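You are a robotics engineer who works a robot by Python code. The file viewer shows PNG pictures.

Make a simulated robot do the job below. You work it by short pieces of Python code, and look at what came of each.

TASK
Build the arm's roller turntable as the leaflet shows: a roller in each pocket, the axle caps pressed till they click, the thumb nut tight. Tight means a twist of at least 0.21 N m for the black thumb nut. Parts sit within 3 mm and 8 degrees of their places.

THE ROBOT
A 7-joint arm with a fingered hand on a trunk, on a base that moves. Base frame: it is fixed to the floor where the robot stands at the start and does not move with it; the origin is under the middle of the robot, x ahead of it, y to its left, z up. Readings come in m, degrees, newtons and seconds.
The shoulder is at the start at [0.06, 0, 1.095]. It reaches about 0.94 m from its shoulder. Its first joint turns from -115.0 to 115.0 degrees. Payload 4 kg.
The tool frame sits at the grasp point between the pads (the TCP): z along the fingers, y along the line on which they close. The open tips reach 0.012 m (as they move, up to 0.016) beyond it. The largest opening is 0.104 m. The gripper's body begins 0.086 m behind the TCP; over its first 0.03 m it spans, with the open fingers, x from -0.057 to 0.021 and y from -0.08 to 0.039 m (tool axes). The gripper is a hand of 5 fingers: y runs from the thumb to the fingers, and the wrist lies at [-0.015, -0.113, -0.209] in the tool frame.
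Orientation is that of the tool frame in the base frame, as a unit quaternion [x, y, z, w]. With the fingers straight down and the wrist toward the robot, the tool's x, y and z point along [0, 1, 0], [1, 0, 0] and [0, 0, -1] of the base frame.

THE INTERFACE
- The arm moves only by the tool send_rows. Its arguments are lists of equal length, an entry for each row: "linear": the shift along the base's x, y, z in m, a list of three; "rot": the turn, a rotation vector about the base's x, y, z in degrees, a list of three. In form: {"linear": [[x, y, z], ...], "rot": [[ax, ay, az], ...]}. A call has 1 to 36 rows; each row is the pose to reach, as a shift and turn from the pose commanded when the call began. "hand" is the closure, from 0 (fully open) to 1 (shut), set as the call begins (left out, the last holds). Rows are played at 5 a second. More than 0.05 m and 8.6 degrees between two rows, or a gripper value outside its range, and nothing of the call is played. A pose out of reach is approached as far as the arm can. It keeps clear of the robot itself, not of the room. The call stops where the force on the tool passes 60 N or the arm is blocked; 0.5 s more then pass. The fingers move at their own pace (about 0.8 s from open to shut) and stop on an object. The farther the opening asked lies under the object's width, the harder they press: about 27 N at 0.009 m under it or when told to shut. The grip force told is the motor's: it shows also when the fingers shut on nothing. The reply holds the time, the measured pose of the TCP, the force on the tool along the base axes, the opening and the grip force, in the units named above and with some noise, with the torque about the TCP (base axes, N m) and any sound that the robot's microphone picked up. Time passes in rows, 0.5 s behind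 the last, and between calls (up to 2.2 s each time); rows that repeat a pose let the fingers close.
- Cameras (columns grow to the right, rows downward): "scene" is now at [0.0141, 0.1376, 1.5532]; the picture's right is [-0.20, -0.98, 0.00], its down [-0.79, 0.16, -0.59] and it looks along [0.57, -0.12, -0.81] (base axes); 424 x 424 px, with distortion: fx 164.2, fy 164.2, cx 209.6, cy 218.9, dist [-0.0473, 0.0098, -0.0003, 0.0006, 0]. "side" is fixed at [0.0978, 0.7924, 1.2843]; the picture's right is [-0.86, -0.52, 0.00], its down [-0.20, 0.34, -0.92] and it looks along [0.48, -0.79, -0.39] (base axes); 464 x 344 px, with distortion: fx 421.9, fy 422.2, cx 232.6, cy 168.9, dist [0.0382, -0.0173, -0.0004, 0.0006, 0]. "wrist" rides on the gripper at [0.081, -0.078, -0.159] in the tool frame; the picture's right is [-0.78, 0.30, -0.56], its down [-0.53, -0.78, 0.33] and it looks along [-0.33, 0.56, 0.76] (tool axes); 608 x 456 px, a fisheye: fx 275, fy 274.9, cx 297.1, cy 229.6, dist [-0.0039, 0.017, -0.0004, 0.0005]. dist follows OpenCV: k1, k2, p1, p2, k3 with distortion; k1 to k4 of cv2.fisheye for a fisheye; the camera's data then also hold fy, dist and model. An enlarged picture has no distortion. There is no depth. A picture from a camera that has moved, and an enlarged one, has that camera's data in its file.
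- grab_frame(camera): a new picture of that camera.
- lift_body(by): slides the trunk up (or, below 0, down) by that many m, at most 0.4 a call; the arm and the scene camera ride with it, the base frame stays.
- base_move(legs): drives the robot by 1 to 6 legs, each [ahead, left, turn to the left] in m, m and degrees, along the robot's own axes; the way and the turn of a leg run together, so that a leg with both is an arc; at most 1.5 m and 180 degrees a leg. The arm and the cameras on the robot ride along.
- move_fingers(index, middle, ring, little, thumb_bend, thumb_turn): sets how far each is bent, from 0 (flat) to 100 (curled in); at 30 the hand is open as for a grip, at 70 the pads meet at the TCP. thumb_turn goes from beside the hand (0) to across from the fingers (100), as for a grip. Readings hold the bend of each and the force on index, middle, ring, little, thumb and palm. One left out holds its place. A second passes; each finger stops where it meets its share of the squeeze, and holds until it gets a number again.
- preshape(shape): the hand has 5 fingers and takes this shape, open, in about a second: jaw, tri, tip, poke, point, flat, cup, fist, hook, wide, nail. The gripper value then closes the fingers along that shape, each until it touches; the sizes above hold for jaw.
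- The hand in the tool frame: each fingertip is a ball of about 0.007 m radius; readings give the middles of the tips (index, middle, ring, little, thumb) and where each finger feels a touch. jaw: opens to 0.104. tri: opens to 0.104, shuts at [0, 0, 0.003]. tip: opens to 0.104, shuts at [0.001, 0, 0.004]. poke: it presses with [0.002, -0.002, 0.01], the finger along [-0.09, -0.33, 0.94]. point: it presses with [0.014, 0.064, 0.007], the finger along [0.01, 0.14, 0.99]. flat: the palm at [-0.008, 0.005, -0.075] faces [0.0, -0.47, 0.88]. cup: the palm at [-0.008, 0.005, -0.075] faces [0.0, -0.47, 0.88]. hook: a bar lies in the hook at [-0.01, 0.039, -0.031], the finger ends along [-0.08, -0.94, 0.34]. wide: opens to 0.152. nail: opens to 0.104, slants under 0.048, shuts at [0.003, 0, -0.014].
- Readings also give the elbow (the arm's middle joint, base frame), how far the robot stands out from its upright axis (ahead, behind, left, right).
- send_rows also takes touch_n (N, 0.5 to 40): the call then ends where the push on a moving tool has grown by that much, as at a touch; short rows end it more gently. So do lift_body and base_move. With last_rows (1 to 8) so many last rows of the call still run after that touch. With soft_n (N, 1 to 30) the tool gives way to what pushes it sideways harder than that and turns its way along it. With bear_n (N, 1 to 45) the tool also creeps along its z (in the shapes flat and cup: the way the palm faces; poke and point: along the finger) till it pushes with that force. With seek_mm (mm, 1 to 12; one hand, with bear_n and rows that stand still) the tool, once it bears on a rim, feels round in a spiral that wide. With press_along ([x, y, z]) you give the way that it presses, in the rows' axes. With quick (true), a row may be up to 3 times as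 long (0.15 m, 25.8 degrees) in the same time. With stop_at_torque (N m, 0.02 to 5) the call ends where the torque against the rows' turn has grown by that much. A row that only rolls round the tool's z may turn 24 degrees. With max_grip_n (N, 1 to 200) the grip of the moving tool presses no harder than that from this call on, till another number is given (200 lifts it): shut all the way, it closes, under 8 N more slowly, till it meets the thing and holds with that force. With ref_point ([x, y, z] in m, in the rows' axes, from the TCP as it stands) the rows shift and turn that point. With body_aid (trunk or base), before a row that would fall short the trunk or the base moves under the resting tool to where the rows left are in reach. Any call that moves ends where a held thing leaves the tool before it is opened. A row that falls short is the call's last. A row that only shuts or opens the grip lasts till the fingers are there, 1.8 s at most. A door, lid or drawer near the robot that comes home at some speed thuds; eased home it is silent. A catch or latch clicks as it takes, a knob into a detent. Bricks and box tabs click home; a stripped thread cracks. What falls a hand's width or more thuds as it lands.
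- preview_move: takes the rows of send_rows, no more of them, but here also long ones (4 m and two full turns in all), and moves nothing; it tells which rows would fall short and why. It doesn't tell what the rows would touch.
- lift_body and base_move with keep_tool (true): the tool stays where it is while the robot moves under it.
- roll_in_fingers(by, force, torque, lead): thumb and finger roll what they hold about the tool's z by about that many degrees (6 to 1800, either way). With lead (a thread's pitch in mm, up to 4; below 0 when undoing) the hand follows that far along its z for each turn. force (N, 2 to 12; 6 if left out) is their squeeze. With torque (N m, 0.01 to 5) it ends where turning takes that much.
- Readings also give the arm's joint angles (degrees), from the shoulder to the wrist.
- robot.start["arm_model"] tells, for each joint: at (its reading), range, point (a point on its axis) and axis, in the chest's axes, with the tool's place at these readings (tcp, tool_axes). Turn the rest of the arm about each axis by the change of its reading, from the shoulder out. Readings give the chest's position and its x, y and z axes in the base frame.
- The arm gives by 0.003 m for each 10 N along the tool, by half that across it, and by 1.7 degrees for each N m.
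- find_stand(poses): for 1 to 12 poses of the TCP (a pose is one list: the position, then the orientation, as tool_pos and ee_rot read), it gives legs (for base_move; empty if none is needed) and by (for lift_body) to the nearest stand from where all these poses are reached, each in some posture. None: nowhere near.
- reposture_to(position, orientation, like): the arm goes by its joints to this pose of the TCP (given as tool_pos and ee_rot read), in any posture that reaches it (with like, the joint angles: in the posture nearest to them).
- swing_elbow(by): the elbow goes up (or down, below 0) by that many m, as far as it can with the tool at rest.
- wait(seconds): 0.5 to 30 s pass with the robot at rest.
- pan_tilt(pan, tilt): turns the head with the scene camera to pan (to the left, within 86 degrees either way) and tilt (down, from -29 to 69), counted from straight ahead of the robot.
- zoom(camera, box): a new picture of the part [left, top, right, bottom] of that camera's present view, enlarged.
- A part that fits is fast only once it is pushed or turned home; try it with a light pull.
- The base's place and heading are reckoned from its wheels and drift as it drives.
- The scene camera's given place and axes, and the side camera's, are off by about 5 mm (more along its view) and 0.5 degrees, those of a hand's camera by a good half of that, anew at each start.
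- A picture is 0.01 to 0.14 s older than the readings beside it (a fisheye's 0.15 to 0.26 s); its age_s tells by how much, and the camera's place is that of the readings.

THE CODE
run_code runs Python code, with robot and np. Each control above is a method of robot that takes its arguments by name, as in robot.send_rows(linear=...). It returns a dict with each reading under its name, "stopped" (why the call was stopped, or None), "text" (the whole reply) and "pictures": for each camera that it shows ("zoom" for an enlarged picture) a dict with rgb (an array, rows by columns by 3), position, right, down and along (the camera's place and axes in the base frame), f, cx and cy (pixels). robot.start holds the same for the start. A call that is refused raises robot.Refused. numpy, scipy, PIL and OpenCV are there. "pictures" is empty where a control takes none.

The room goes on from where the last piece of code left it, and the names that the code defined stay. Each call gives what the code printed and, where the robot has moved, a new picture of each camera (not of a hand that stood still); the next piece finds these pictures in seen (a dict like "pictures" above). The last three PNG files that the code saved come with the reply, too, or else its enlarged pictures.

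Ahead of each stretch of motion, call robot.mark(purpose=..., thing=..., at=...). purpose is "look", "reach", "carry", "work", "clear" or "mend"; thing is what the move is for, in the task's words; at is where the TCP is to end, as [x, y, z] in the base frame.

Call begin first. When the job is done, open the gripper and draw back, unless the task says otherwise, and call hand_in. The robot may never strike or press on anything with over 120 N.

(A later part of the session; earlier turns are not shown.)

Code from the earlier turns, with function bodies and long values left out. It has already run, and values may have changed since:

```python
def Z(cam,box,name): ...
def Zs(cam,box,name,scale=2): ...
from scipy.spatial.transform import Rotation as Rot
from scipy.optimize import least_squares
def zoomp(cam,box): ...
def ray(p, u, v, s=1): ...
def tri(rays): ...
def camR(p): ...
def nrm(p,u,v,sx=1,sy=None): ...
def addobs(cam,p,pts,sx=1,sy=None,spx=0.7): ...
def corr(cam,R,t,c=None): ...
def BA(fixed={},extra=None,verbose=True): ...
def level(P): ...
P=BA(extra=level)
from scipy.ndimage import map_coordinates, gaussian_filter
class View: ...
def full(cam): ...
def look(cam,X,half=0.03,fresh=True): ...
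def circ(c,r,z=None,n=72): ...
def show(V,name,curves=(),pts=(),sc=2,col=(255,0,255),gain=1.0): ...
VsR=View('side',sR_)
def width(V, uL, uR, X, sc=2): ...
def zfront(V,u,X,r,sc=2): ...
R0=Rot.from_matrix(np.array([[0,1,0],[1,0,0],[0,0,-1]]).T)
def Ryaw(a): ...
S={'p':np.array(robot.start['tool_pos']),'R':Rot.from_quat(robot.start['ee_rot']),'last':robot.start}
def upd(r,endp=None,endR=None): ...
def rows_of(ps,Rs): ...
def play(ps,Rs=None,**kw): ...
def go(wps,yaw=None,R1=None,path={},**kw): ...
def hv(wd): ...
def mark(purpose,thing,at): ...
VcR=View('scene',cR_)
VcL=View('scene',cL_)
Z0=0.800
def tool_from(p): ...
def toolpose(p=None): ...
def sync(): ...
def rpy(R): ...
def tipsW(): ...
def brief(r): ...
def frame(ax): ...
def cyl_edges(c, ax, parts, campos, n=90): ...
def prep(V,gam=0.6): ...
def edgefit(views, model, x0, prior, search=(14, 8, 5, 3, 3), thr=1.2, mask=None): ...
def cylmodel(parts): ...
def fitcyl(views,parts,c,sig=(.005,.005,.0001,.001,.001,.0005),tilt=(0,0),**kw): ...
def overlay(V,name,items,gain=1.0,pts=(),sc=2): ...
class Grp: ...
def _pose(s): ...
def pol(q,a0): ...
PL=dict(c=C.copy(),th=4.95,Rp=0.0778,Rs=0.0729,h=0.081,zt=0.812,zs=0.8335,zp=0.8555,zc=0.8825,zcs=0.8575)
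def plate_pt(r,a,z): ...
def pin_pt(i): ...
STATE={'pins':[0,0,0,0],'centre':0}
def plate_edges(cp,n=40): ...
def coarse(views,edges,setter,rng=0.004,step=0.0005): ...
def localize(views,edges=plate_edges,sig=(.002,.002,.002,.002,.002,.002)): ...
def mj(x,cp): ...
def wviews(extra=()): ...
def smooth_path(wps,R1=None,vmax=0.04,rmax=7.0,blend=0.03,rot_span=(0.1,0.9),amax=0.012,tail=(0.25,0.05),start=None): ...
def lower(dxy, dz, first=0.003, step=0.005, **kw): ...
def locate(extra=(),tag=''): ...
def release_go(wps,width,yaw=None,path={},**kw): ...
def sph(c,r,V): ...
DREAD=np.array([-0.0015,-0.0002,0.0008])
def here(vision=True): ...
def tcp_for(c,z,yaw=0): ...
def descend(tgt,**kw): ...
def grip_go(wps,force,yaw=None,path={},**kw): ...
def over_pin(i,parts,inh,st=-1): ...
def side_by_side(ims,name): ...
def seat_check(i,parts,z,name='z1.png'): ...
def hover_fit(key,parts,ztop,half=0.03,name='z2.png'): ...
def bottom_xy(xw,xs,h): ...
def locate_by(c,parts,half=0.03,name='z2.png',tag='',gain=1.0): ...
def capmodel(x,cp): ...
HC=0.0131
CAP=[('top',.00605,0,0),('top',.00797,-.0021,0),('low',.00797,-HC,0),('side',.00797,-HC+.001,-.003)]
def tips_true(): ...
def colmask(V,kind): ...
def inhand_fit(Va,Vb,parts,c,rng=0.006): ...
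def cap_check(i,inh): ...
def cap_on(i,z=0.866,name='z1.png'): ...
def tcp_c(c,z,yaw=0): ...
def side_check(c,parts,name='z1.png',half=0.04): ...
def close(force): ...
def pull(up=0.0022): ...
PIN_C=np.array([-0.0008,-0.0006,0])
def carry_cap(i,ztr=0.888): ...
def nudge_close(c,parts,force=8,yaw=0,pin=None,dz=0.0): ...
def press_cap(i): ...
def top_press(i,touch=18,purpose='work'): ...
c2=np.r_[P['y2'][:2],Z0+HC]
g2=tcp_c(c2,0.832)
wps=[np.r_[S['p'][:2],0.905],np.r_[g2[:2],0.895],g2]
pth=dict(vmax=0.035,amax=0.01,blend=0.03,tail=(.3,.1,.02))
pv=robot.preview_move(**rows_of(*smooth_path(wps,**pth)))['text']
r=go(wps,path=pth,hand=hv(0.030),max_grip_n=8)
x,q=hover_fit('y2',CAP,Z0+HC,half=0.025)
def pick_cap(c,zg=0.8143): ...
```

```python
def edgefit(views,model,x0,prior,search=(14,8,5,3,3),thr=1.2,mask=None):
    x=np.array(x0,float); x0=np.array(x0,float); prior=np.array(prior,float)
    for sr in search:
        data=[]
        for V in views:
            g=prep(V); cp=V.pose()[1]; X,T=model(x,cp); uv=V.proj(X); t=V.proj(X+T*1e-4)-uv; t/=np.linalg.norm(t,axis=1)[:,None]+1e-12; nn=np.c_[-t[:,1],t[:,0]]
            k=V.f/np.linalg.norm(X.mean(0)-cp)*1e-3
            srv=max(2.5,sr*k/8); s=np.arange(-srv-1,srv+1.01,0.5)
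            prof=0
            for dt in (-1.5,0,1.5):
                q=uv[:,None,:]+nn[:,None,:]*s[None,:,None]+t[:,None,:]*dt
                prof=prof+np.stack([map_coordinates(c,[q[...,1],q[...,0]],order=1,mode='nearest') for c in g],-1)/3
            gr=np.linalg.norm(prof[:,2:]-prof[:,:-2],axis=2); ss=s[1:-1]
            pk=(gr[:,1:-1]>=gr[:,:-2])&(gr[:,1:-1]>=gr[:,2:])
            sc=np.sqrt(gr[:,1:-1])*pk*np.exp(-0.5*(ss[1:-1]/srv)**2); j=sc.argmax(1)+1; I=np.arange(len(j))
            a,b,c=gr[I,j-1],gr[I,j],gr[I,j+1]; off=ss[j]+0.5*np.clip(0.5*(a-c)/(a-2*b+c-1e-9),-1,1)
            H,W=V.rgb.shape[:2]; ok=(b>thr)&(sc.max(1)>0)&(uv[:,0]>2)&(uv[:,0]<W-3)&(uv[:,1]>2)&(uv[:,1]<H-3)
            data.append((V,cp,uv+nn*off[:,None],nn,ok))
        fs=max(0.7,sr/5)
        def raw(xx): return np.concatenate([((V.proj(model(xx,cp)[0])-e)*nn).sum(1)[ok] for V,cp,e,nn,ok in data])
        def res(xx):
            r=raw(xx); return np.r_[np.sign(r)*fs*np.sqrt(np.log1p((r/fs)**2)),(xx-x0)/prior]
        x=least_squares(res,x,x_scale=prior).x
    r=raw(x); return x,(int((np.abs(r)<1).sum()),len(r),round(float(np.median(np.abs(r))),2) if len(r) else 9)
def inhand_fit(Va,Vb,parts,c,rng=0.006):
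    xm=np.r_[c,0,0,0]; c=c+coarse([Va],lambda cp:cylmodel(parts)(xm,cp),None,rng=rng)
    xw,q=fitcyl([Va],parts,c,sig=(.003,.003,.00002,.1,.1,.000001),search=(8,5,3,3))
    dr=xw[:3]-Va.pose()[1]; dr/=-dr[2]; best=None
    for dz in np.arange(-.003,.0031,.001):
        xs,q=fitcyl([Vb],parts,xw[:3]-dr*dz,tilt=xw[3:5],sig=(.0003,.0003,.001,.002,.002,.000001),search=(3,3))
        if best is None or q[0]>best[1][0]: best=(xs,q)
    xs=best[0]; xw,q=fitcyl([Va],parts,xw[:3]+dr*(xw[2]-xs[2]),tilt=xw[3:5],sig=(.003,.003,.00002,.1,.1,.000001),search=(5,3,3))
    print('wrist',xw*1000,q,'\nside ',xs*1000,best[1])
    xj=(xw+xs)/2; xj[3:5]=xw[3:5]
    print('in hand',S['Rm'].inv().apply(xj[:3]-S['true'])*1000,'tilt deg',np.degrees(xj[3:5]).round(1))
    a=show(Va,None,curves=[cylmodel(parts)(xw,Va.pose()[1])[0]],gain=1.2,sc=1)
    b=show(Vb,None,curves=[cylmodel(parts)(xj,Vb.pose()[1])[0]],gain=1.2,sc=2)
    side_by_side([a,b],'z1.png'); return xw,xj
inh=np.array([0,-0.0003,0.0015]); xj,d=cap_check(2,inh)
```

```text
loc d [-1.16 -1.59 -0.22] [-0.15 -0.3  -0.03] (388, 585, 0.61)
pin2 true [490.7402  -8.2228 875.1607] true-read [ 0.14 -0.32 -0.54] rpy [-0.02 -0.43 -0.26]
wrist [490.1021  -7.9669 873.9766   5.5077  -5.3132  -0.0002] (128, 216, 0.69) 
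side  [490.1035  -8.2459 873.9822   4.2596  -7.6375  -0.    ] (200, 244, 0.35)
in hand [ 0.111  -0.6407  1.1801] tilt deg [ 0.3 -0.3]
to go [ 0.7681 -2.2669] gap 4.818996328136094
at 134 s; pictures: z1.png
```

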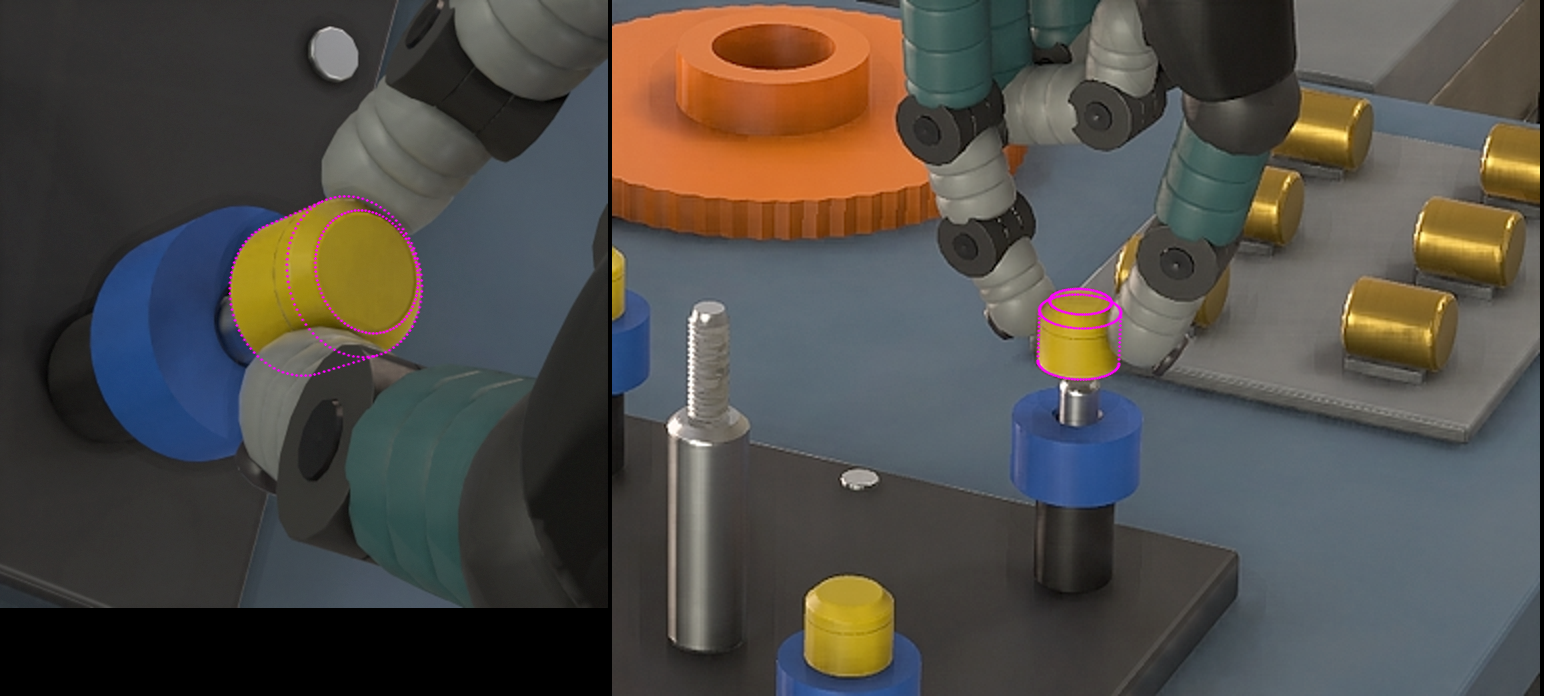

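```python
here(); dz=xj[2]-0.8635; mark('carry','yellow axle cap',S['p']+np.r_[d,-dz])
r=lower(d,dz,first=0.002,step=0.002,touch_n=3.5); brief(r)
xj,d=cap_check(2,inh)
assert xj[2]<0.8665 and np.abs(xj[3:5]).max()<0.1
r,xj=top_press(2,20)
```

```text
stopped=None time_s=135.1 tool_pos=[0.4924, -0.0105, 0.8638] ft_force=[0.3, -0.1, 0.8] moment=[0.0, -0.01, -0.02] gripper_width=0.0108 gripper_force=3.8 finger forces=[3.3, 0.0, 0.0, 0.1, 4.0, 0.0] joint angles=[-20.5, 35.0, -28.7, 125.7, 135.5, 21.8, -130.4] tips [0.0007, 0.0125, 0.0037] [0.0002, -0.014, 0.0026]
  extra {'touch': [[0.0008, 0.0071, 0.0054], None, None, None, [0.0008, -0.0089, 0.0039]]}
loc d [-1.87 -1.41 -0.02] [-0.11 -0.25 -0.12] (393, 588, 0.63)
pin2 true [491.4705 -11.0598 865.3386] true-read [-0.93 -0.56  1.54] rpy [-0.01 -0.41 -0.22]
wrist [491.422  -10.9352 863.4157  15.0193 -11.2066   0.    ] (175, 226, 0.46) 
side  [491.1664 -10.7811 863.4149  18.4156  -9.1021  -0.    ] (202, 244, 0.52)
in hand [ 0.198  -0.1818  1.9232] tilt deg [ 0.9 -0.6]
to go [-0.363   0.5159] gap -5.745091409036118
stopped=None time_s=136.6 tool_pos=[0.4935, -0.0106, 0.8771] ft_force=[0.2, 0.5, 0.9] moment=[0.03, 0.0, 0.01] gripper_width=0.0295 gripper_force=0.1 finger forces=[0.1, 0.0, 0.0, 0.0, 0.0, 0.0] joint angles=[-19.6, 31.7, -27.6, 125.8, 132.3, 18.9, -128.3] tips [0.0001, 0.0212, 0.0036] [-0.0005, -0.022, 0.0027]
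loc d [-1.3  -1.67  0.26] [-0.16 -0.41 -0.12] (388, 548, 0.59)
pin2 true [492.2442 -10.071  878.505 ] true-read [-1.26  0.53  1.4 ] rpy [ 0.05 -0.44 -0.26]
cap top [490.1827 -10.0334 862.6791] tilt [ 0.3 -0.4] (392, 489, 0.36) side only 862.5162455058903 (217, 247, 0.34)
stopped=stopped in row 10: the force on the tool changed by as much as was asked; the commanded pose now lies on the row's line, as far along as the tool got time_s=140.3 tool_pos=[0.4935, -0.009, 0.8728] ft_force=[-0.3, -0.4, 3.4] moment=[0.02, 0.06, 0.01] gripper_width=0.0 gripper_force=13.8 finger forces=[0.0, 0.0, 0.0, 0.0, 0.0, 0.0] joint angles=[-19.2, 32.7, -26.9, 125.6, 134.1, 19.3, -129.8] tips [0.0009, 0.0052, 0.0039] [-0.0014, -0.0025, 0.0028]
  extra {'heard': 'snap', 'stopped in row 10': "the force on the tool changed by as much as was asked; the commanded pose now lies on the row's line, as far along as the tool got"}
loc d [-1.37 -0.45 -0.16] [-0.01 -0.23 -0.1 ] (413, 608, 0.58)
pin2 true [492.6033  -9.0572 873.5547] true-read [-0.9  -0.06  0.75] rpy [ 0.09 -0.27 -0.25]
cap top [490.5297 -10.1843 861.5943] tilt [-0.2 -0.2] (339, 432, 0.31) side only 861.462361341537 (200, 240, 0.27)
at 140 s; pictures: scene, wrist, side, z2.png, z1.png
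```

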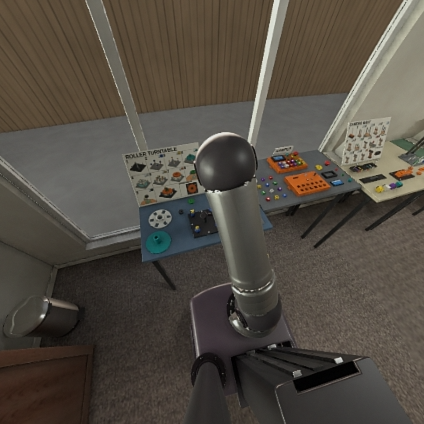

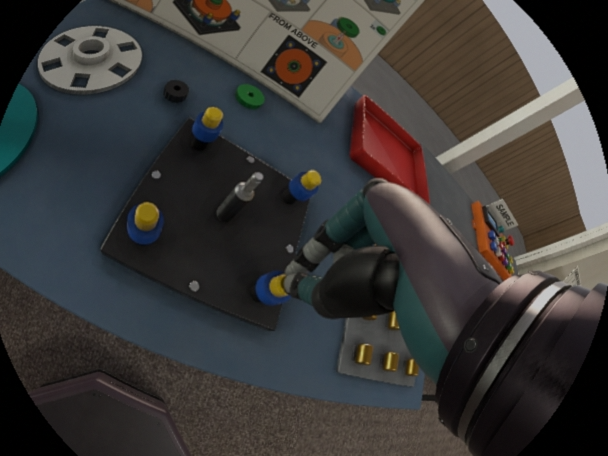

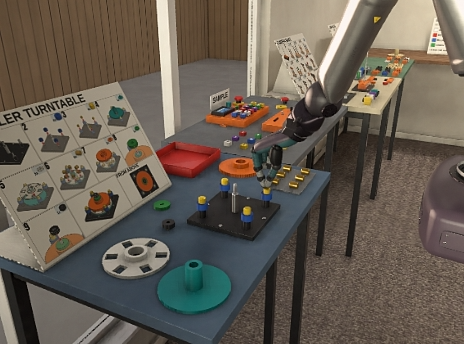

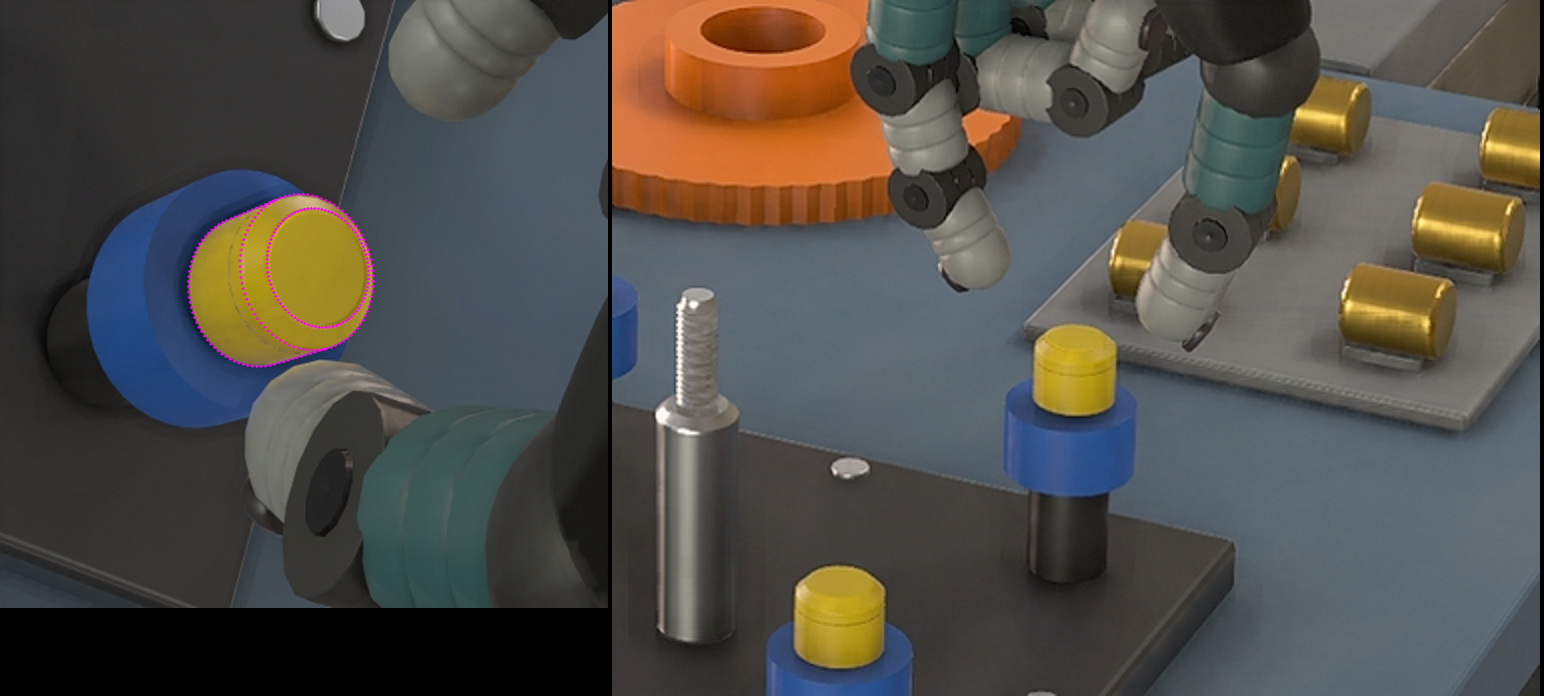

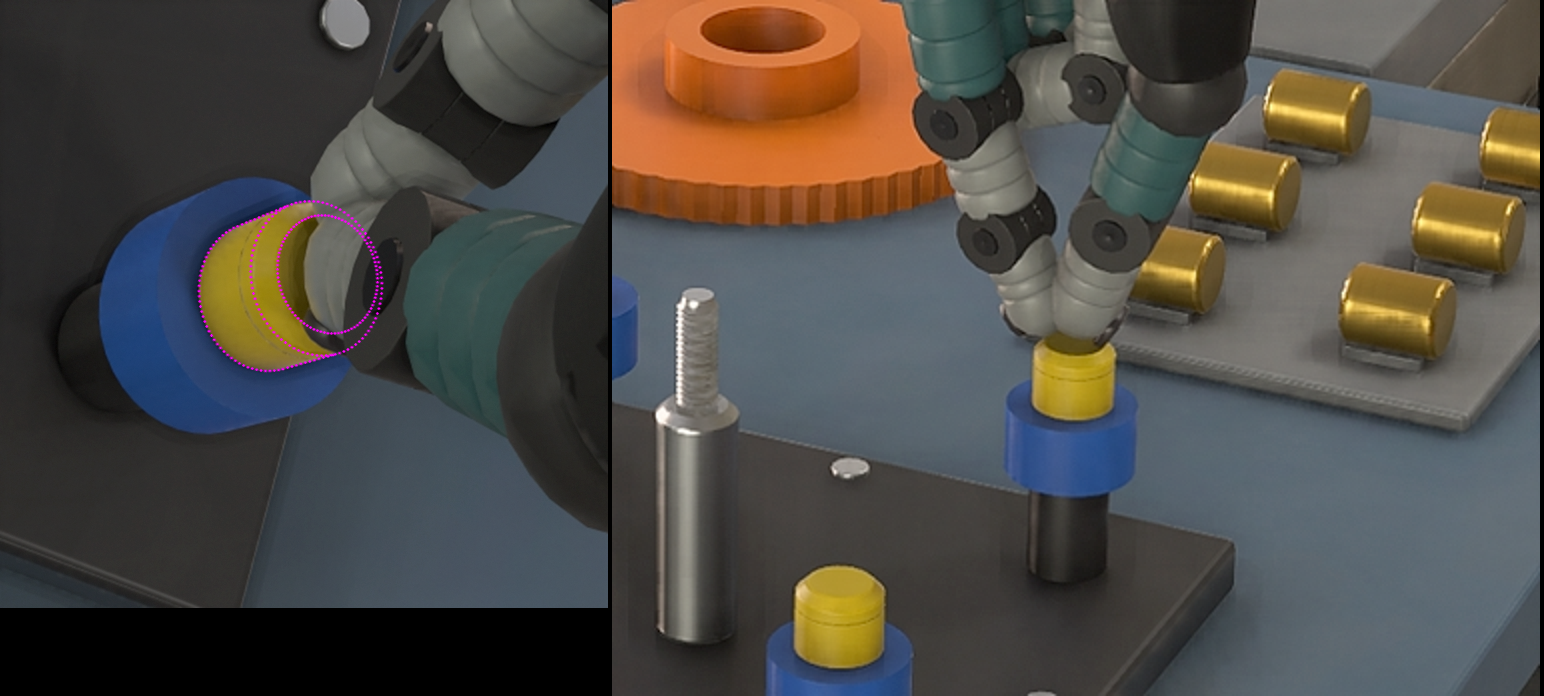

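```python
STATE['pins']=[2,2,2,2]
AM=robot.start['arm_model']; Q0=np.array(AM['at']); AX=np.array(AM['axis']); AX/=np.linalg.norm(AX,axis=1)[:,None]; PTS=np.array(AM['point']); RNG=np.array(AM['range'])
def fk(q,chest=np.array([0.001,0,1.0948])):
    R=np.eye(3); t=np.zeros(3); pts=[]
    for i in range(7):
        pts.append(R@PTS[i]+t+chest)
        Ri=Rot.from_rotvec(AX[i]*np.radians(q[i]-Q0[i])).as_matrix(); t=t+R@(PTS[i]-Ri@PTS[i]); R=R@Ri
    return R@np.array(AM['tcp'])+t+chest, R@np.array(AM['tool_axes']).T, np.array(pts)
q=S['last']['joint angles']; print(fk(q)[0],S['last']['tool_pos'])
def ik(p,R,q0,w=0.02):
    def f(q):
        a,B,_=fk(q); return np.r_[(a-p)*1000,Rot.from_matrix(B@R.as_matrix().T).as_rotvec(degrees=True)*3,(q-q0)*w]
    s=least_squares(f,np.clip(q0,RNG[:,0]+1,RNG[:,1]-1),bounds=(RNG[:,0],RNG[:,1])); return s.x,np.linalg.norm(s.fun[:6])
def track(ps,Rs,q):
    out=[]
    for p,R in zip(ps,Rs): q,e=ik(p,R,np.array(q,float)); out.append(np.r_[q,e])
    return np.array(out)
here()
for yw in (0,30):
    ps,Rs=smooth_path([np.r_[S['p'][:2],0.93],np.r_[P['teal'][:2],0.93],np.r_[P['teal'][:2],0.87]],Ryaw(yw)); print(yw,track(ps,Rs,q)[[3,-1]].round(0))
# part models
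Vt=look('side',P['teal']-[0,0,.03],0.07); Vtc=look('scene',P['teal']-[0,0,.03],0.08)
def discmodel(x,cp): # x,y,ztop,rhub,rbore,zdisc,rdisc
    return cyl_edges(np.r_[x[:2],0],[0,0,1],[('top',x[3],x[2],0),('top',x[4],x[2],0),('side',x[3],x[5]+.002,x[2]-.001),('low',x[3],x[5],0),('top',x[6],x[5],0),('low',x[6],Z0,0)],cp)
DM={}
for k,x0,vs in [('teal',[.8505,.015,.0085,.806,.064],[Vt,VcL]),('cage',[.818,.022,.0155,.806,.064],[look('side',P['cage'],0.07),VcL]),('orange',[.824,.024,.0155,.810,.064],[VsR,VcR])]:
    x,qq=edgefit(vs,discmodel,np.r_[P[k][:2],x0],[.002]*7); DM[k]=x; print(k,x*1000,qq)
    if k!='orange': show(vs[0],'z%d.png'%(1+(k=='cage')),curves=[discmodel(x,vs[0].pose()[1])[0]])
```

```text
[ 0.4934 -0.0096  0.8721] [0.4935, -0.009, 0.8728]
0 [[ -26.   20.  -21.  126.  128.    3. -119.    0.]
 [ -69.   43.  -31.  107.  142.  -11.  -94.    0.]]
30 [[ -13.   19.   -9.  126.  119.    4. -118.    0.]
 [ -53.   38.  -20.  111.  131.    7. -118.    0.]]
teal [467.6922 307.9452 850.5662  14.887    8.1053 806.6974  63.6191] (691, 754, 0.21)
cage [617.5263 294.1281 817.4722  21.8662  15.294  806.4754  63.6346] (722, 762, 0.23)
orange [ 671.3917 -198.946   823.7366   23.8      15.1113  809.8054   63.3678] (723, 757, 0.1)
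at 140 s; pictures: z1.png, z2.png
```

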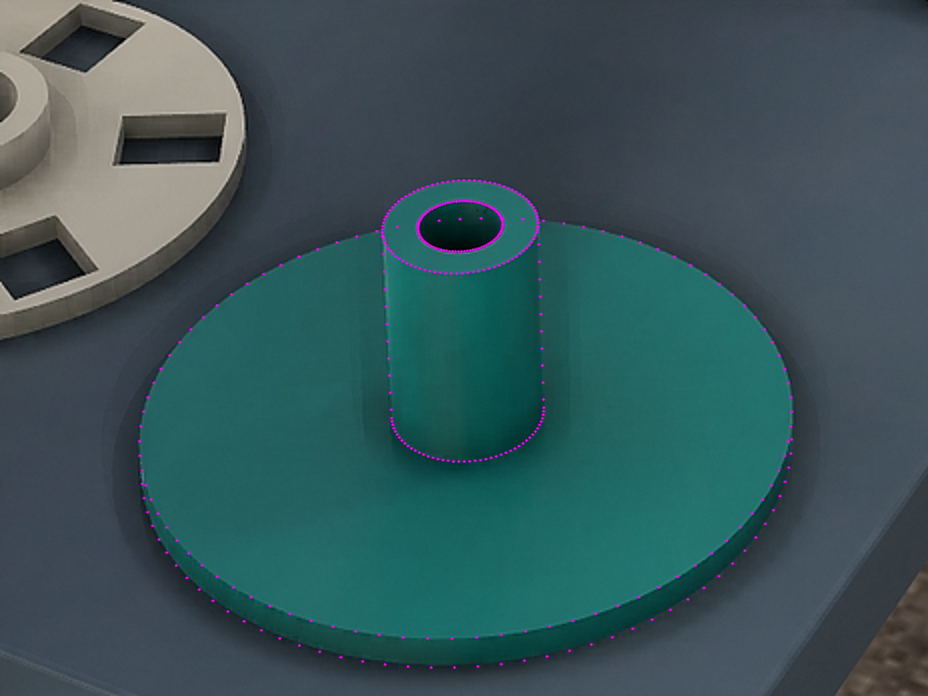

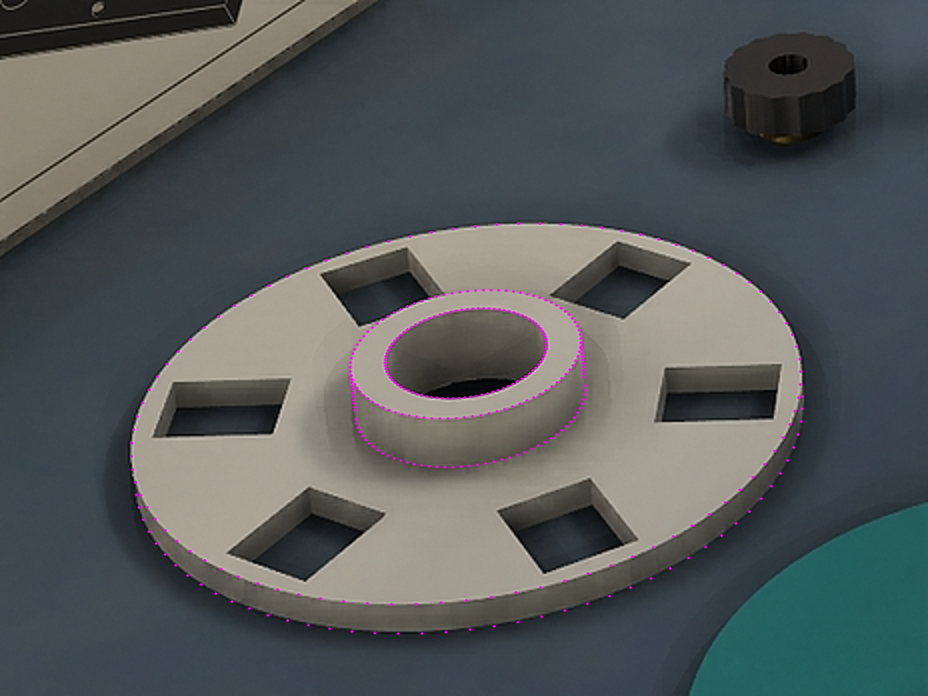

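```python
def partsof(k):
    x=DM[k]; zt=x[2]; zb=Z0+0.0004
    return [('top',x[3],0,0),('top',x[4],0,0),('side',x[3],x[5]+.002-zt,-.001),('low',x[3],x[5]-zt,0),('top',x[6],x[5]-zt,0),('low',x[6],zb-zt,0)]
TEAL=partsof('teal'); CAGE=partsof('cage'); ORANGE=partsof('orange')
ct=DM['teal'][:3].copy()
here(); g2=tcp_c(ct,0.875); mark('reach','teal disc',g2-[0,0,.03])
wps=[np.r_[S['p'][:2],0.925],np.r_[g2[:2],0.925],g2]; pth=dict(vmax=0.04,amax=0.012,blend=0.04,tail=(.3,.1,.02))
pv=robot.preview_move(**rows_of(*smooth_path(wps,**pth)))['text']; print(pv); assert pv.startswith('every')
r=go(wps,path=pth,hand=hv(0.07),max_grip_n=10); brief(r)
r=robot.preshape(shape='tri'); upd(r); brief(r); print(r['fingertips'])
q=locate_by(ct,TEAL,half=0.06,tag='teal')
side_check(ct,TEAL,half=0.07)
```

```text
every row is in reach
fingertips at the last pose, as now bent (base frame): [[0.474, 0.31, 0.87], [0.467, 0.3, 0.933], [0.464, 0.284, 0.94], [0.464, 0.272, 0.945], [0.466, 0.308, 0.871]]
stopped=None time_s=143.9 tool_pos=[0.4677, 0.3086, 0.8736] ft_force=[0.2, 0.1, 0.9] moment=[0.01, 0.02, 0.0] gripper_width=0.0686 gripper_force=0.0 finger forces=[0.0, 0.0, 0.0, 0.0, 0.0, 0.0] joint angles=[-68.3, 42.2, -29.6, 107.4, 137.8, -12.1, -90.1] tips [0.0006, 0.0409, 0.0041] [0.0004, -0.0426, 0.004]
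stopped=None time_s=144.8 tool_pos=[0.4679, 0.3085, 0.8735] ft_force=[0.0, 0.6, 0.1] moment=[-0.02, -0.01, -0.02] gripper_width=0.0977 gripper_force=0.1 finger forces=[0.0, 0.0, 0.0, 0.0, 0.1, 0.1] joint angles=[-68.3, 42.2, -29.5, 107.4, 137.8, -12.2, -90.2] tips [0.0086, 0.059, 0.0027] [0.0003, -0.0582, 0.0014]
[[0.0086, 0.059, 0.0027], [-0.01, 0.0544, 0.0044], [-0.0246, -0.0077, -0.0552], [-0.0361, -0.0093, -0.062], [0.0003, -0.0582, 0.0014]]
teal true [467.3289 307.5107 874.7368] true-read [-0.57 -0.99  1.24] (314, 327, 0.21)
at 145 s; pictures: scene, wrist, side, z2.png, z1.png
```

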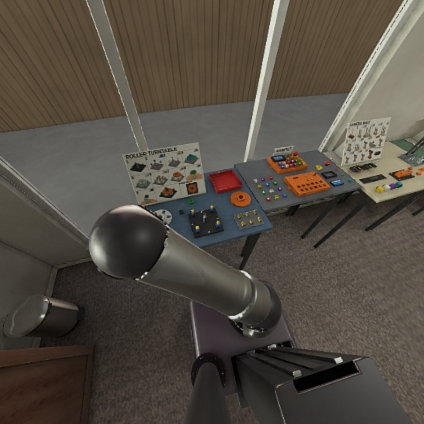

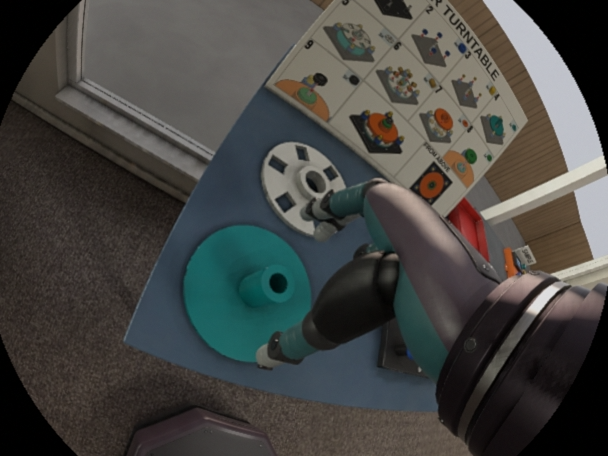

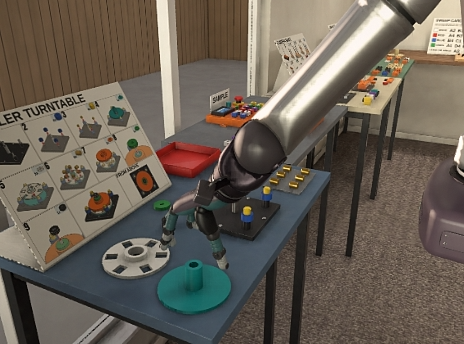

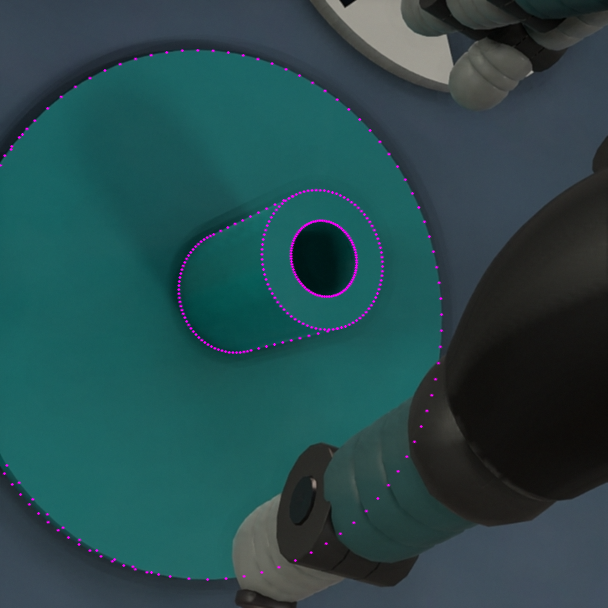

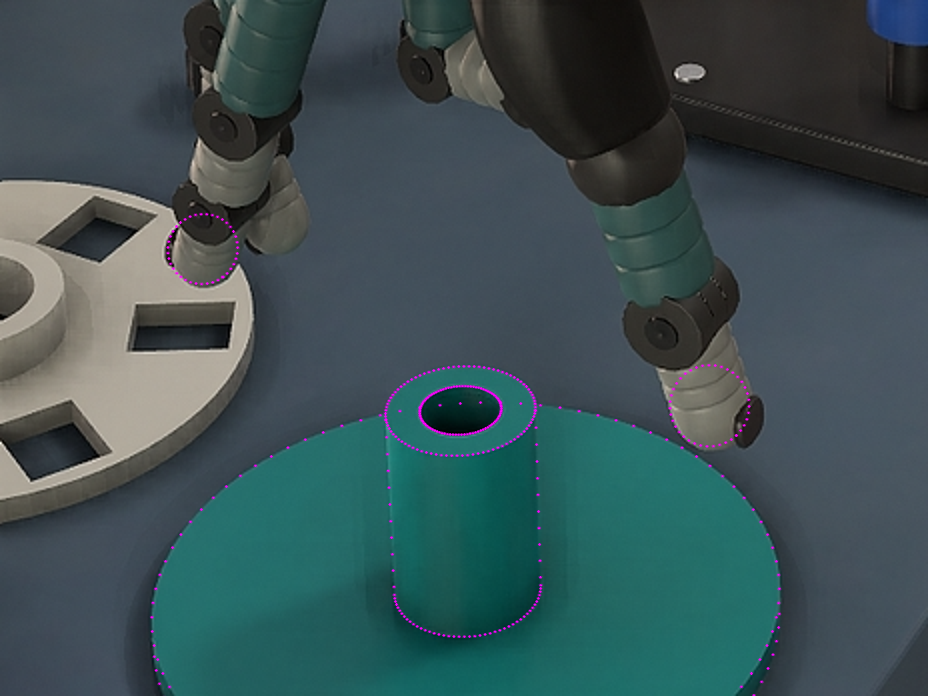

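```python
PIN_3=np.array([-0.0012,0.0003,0])
def tcp_3(c,z,yaw=0): return np.r_[(np.r_[c[:2],0]-Ryaw(yaw).apply(PIN_3))[:2],z]
here(); tgt=tcp_3(ct,0.8465); mark('reach','teal disc',tgt)
r=descend(tgt,hand=hv(0.046)); brief(r); print(r['fingertips'])
q=locate_by(ct,TEAL,half=0.06,tag='teal'); ih=S['Rm'].inv().apply(ct-S['true']); print('in hand',ih*1000)
assert abs(ih[0]-PIN_3[0])<0.002 and abs(ih[1]-PIN_3[1])<0.0025
r=close(12); print(r['fingertips'])
def free_fit(parts,c,half=0.07,name='z1.png',g=None):
    Va=look('wrist',c-[0,0,.015],half,fresh=True); Va.grp=g or S['g']; Vb=look('side',c-[0,0,.02],half)
    xs,qs=fitcyl([Vb],parts,c,sig=(.003,.003,.003,.05,.05,.000001),search=(24,14,8,5,3,3))
    xw,qw=fitcyl([Va],parts,c,sig=(.003,.003,.003,.05,.05,.000001),search=(24,14,8,5,3,3))
    xj,qj=fitcyl([Va,Vb],parts,(xs[:3]+xw[:3])/2,tilt=(xs[3:5]+xw[3:5])/2,sig=(.003,.003,.003,.05,.05,.000001),search=(8,5,3,3))
    for n_,x_,q_ in (('side',xs,qs),('wrist',xw,qw),('joint',xj,qj)): print(n_,(x_[:3]*1000).round(2),'tilt',np.degrees(x_[3:5]).round(2),q_)
    side_by_side([show(Va,None,curves=[cylmodel(parts)(xj,Va.pose()[1])[0]],gain=1.2,sc=1),show(Vb,None,curves=[cylmodel(parts)(xj,Vb.pose()[1])[0]],gain=1.2,sc=2)],name)
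    return xj,xw,xs
def guess_grp():
    sync(); g=Grp(S['p']); g.d[:3]=np.array(S['last']['tool_pos'])+DREAD-S['p']; g.d[3:]=np.radians([-.1,-.1,-.05]); S['g']=g; S['true']=S['p']+g.d[:3]; return g
guess_grp(); xj,xw,xs=free_fit(TEAL,ct); inh=S['Rm'].inv().apply(xw[:3]-S['true']); print(inh*1000)
```

```text
stopped=None time_s=146.4 tool_pos=[0.4685, 0.3108, 0.845] ft_force=[-0.2, -0.7, 0.2] moment=[-0.05, -0.01, -0.02] gripper_width=0.0439 gripper_force=0.1 finger forces=[0.0, 0.0, 0.0, 0.1, 0.0, 0.0] joint angles=[-70.0, 47.4, -31.7, 106.7, 137.0, -8.5, -86.0] tips [0.0093, 0.028, 0.0035] [0.0004, -0.028, 0.0022]
[[0.0093, 0.028, 0.0035], [-0.0089, 0.0285, 0.003], [-0.025, -0.0076, -0.0558], [-0.0369, -0.0082, -0.0613], [0.0004, -0.028, 0.0022]]
teal true [467.9154 309.3203 847.3108] true-read [-0.58 -1.48  2.31] (299, 313, 0.16)
in hand [-1.3745 -0.2164 -3.256 ]
stopped=None time_s=148.5 tool_pos=[0.4687, 0.311, 0.8451] ft_force=[0.1, 0.2, -0.1] moment=[0.01, -0.02, 0.0] gripper_width=0.0224 gripper_force=8.5 finger forces=[3.4, 4.5, 0.0, 0.1, 7.0, 0.2] joint angles=[-70.0, 47.4, -31.7, 106.7, 137.0, -8.5, -86.0] tips [0.0079, 0.0179, 0.0037] [-0.0005, -0.0216, 0.0026]
  extra {'mean force': [-0.02, 0.1, 0.49], 'touch': [[0.0064, 0.0132, 0.0047], [-0.0064, 0.0136, 0.0039], None, None, [0.0, -0.0145, 0.0028]]}
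[[0.0079, 0.0179, 0.0037], [-0.0078, 0.0183, 0.0036], [-0.0253, -0.0073, -0.0609], [-0.036, -0.0083, -0.0675], [-0.0005, -0.0216, 0.0026]]
side [467.55 308.06 850.55] tilt [-0.05 -0.01] (341, 359, 0.12)
wrist [466.99 309.51 849.55] tilt [-0.17 -0.08] (330, 361, 0.19)
joint [466.38 309.62 852.01] tilt [ 0.08 -0.14] (433, 628, 0.4)
[-1.2906 -0.1975 -3.6533]
at 149 s; pictures: scene, wrist, side, z2.png, z1.png
```

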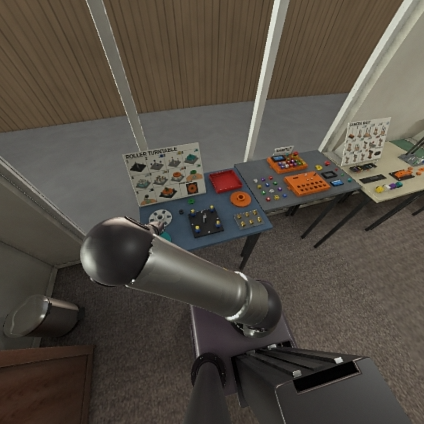

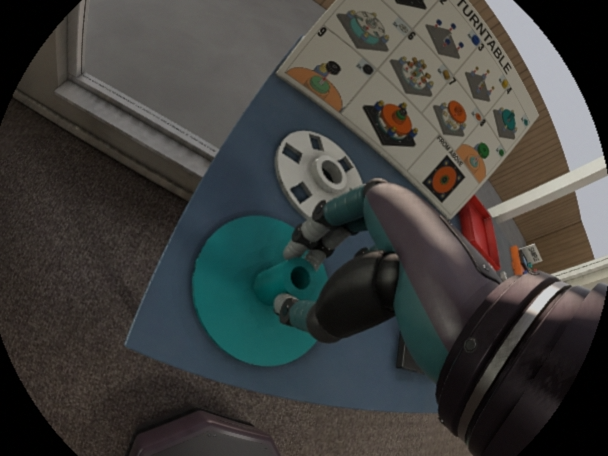

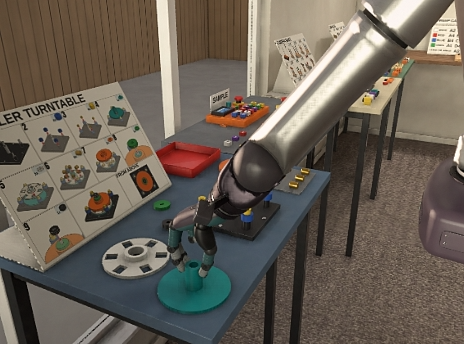

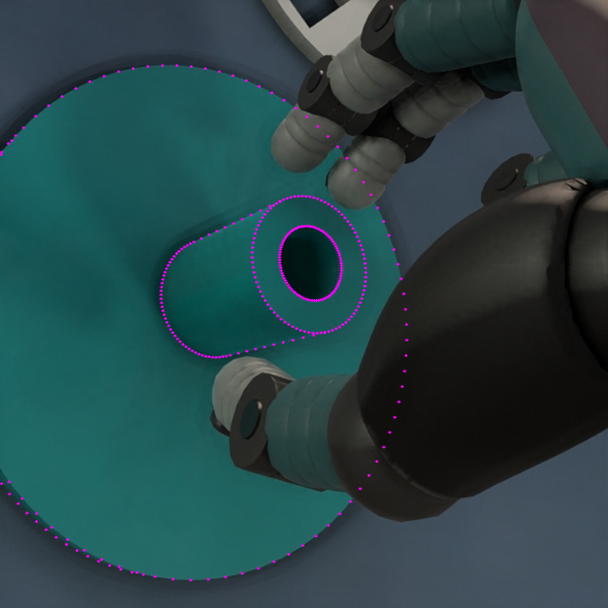

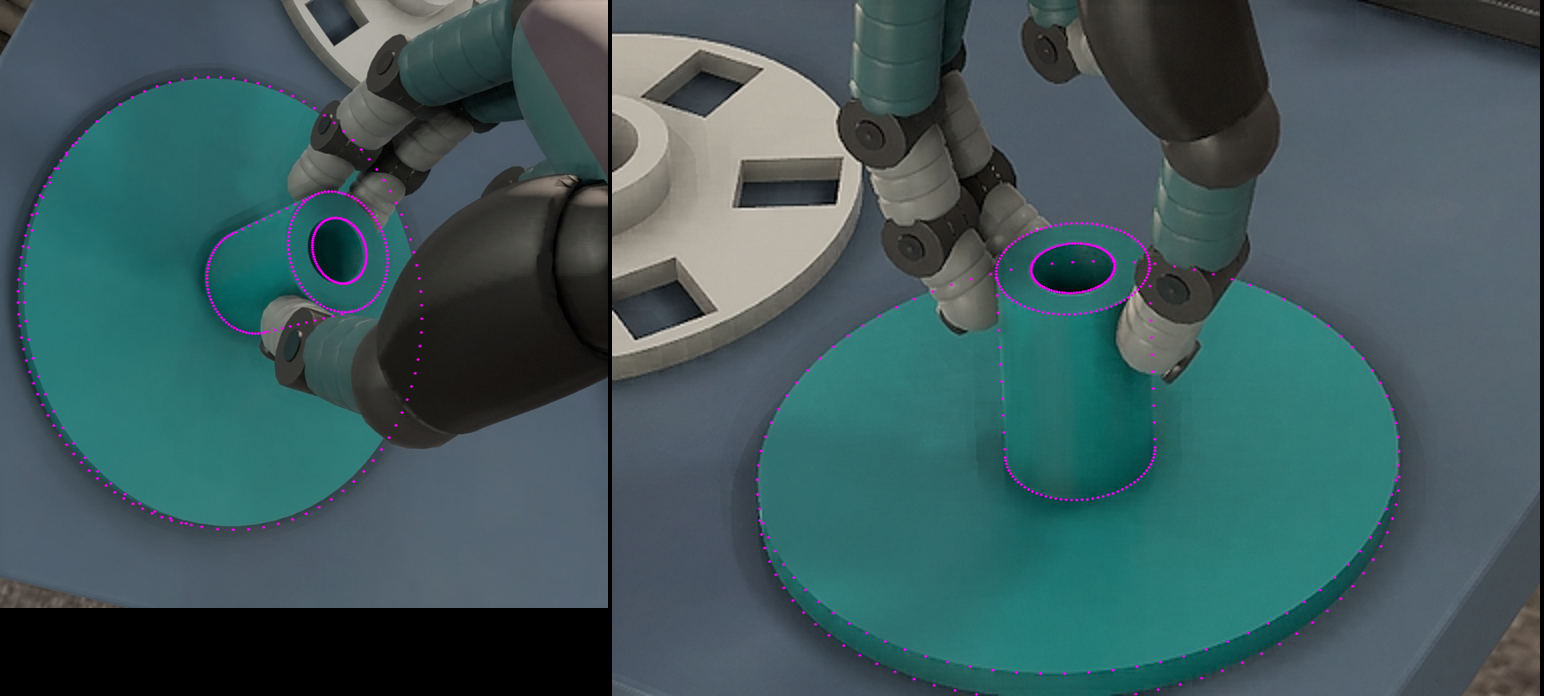

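```python
S['p']=xs[:3]-S['Rm'].apply(inh)
CC=np.r_[PL['c'],0]
tgt=np.r_[(CC-R0.apply(inh))[:2],PL['zc']+0.005+0.0502+inh[2]]; mark('carry','teal disc',tgt-[0,0,.076])
wps=[np.r_[S['p'][:2],0.95],np.r_[tgt[:2],0.955],tgt]; pth=dict(vmax=0.035,amax=0.008,blend=0.04,tail=(.4,.15,.03))
pv=robot.preview_move(**rows_of(*smooth_path(wps,**pth)))['text']; assert pv.startswith('every'),pv
r=go(wps,path=pth); brief(r)
guess_grp(); xj,xw,xs=free_fit(TEAL,S['true']+S['Rm'].apply(inh),half=0.085); print('centre',CC*1000,'in hand',S['Rm'].inv().apply(xw[:3]-S['true'])*1000)
```

```text
stopped=None time_s=152.3 tool_pos=[0.5433, 0.0507, 0.9339] ft_force=[0.1, -0.3, -1.1] moment=[-0.02, 0.0, 0.01] gripper_width=0.0233 gripper_force=12.1 finger forces=[5.2, 5.3, 0.0, 0.0, 10.6, 0.1] joint angles=[-8.1, 25.0, -3.0, 115.7, 136.5, -3.2, -131.3] tips [0.009, 0.0172, 0.0036] [-0.0002, -0.0199, 0.0028]
  extra {'touch': [[0.006, 0.0126, 0.0037], [-0.0072, 0.0126, 0.0037], None, None, [0.0005, -0.0147, 0.0026]]}
side [542.55  47.54 937.24] tilt [ 0.66 -1.24] (360, 374, 0.15)
wrist [542.   48.7 938.3] tilt [ 0.62 -1.18] (341, 360, 0.12)
joint [542.18  48.45 937.75] tilt [ 0.74 -1.3 ] (691, 738, 0.27)
centre [540.7396  49.4105   0.    ] in hand [-1.8044  0.206  -3.5981]
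at 152 s; pictures: scene, wrist, side, z1.png
```

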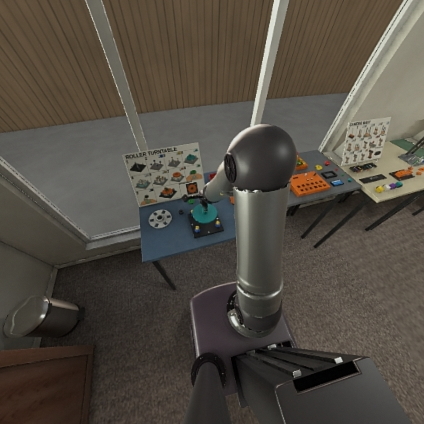

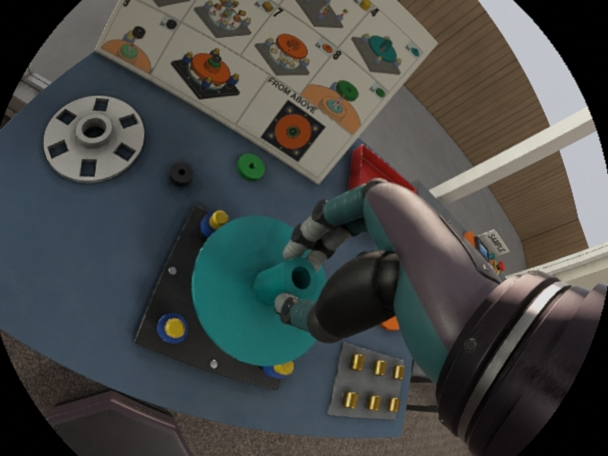

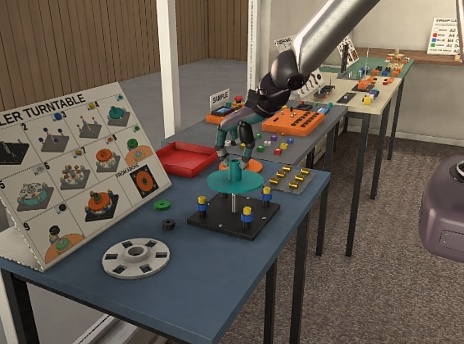

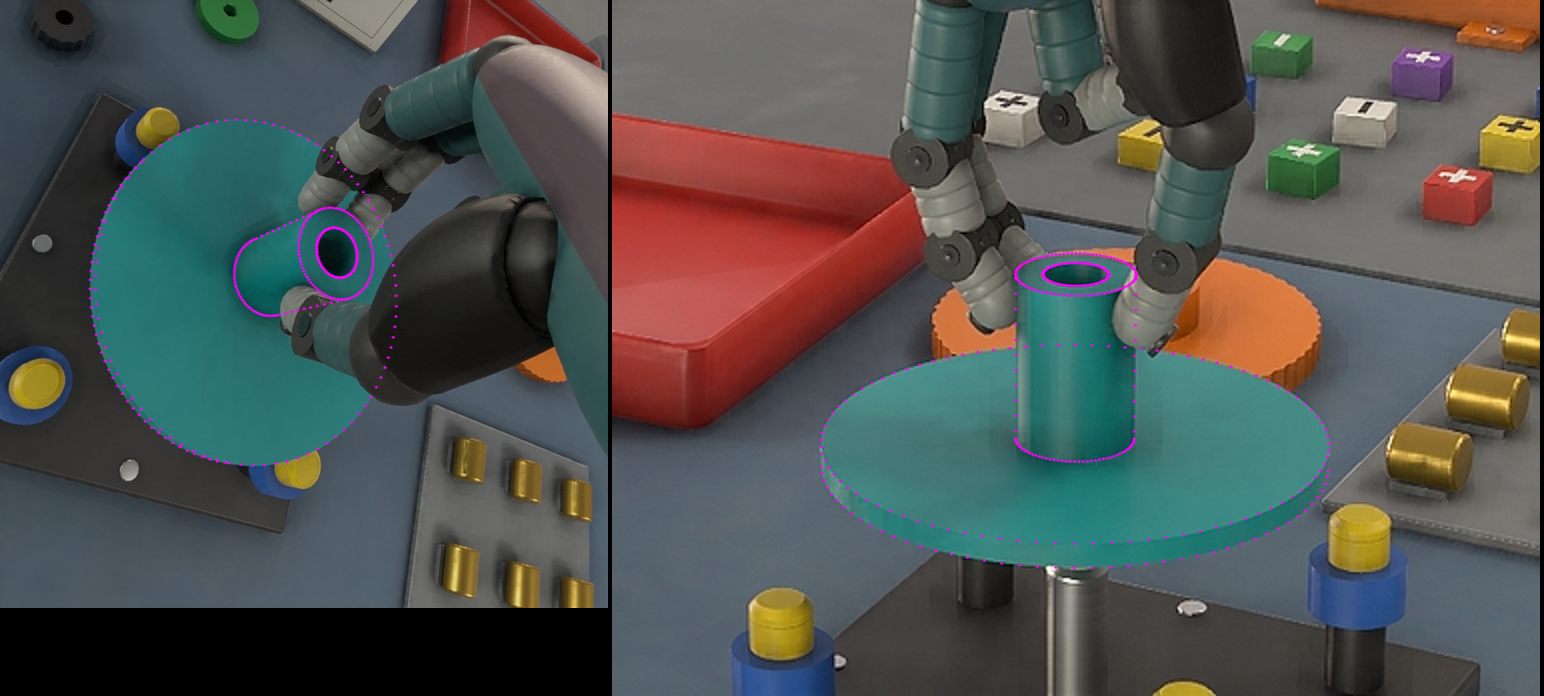

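```python
def level_rot(t): return Rot.from_rotvec([t[1],-t[0],0])
def lower_level(x,target_xy,dz,n=6,frac=1.0,**kw):
    # x: fitted top centre and tilt of the held part; bring its axis upright over target_xy while sinking dz
    Q=Rot.from_rotvec(level_rot(x[3:5]).as_rotvec()*frac); p0=S['p'].copy(); Rc=S['R']
    arm=x[:3]-p0; top=p0+Q.apply(arm); d=np.r_[target_xy-top[:2],0]
    zs=np.r_[np.linspace(dz/n*0.5,dz*0.95,n),dz]; fs=np.clip(np.arange(1,n+2)/2,0,1)
    return play([p0+d*f-[0,0,z] for f,z in zip(fs,zs)],[Rot.from_rotvec(Q.as_rotvec()*f)*Rc for f in fs],**kw)
here(); xa=(xs+xj)/2; xa[3:5]=(xs[3:5]+xw[3:5])/2
mark('carry','teal disc',np.r_[S['p'][:2],0.858])
r=lower_level(xa,PL['c'],0.0225,n=4); brief(r)
guess_grp(); xj,xw,xs=free_fit(TEAL,S['true']+S['Rm'].apply(inh),half=0.085); print('centre',CC*1000)
```

```text
stopped=None time_s=153.9 tool_pos=[0.5417, 0.0536, 0.9114] ft_force=[-0.6, -0.5, -1.0] moment=[-0.02, 0.01, 0.02] gripper_width=0.0232 gripper_force=12.2 finger forces=[4.9, 5.8, 0.1, 0.0, 10.8, 0.1] joint angles=[-22.4, 29.4, -18.5, 116.8, 136.9, 3.4, -127.2] tips [0.009, 0.0172, 0.0036] [-0.0002, -0.0199, 0.0028]
  extra {'touch': [[0.0062, 0.0137, 0.0045], [-0.0071, 0.0134, 0.0037], None, None, [-0.0002, -0.0155, 0.0035]]}
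side [540.64  50.74 914.69] tilt [-0.05 -0.37] (353, 377, 0.12)
wrist [540.13  51.65 915.8 ] tilt [-0.08 -0.41] (332, 359, 0.11)
joint [540.39  51.37 915.1 ] tilt [ 0.05 -0.49] (683, 737, 0.28)
centre [540.7396  49.4105   0.    ]
at 154 s; pictures: scene, wrist, side, z1.png
```

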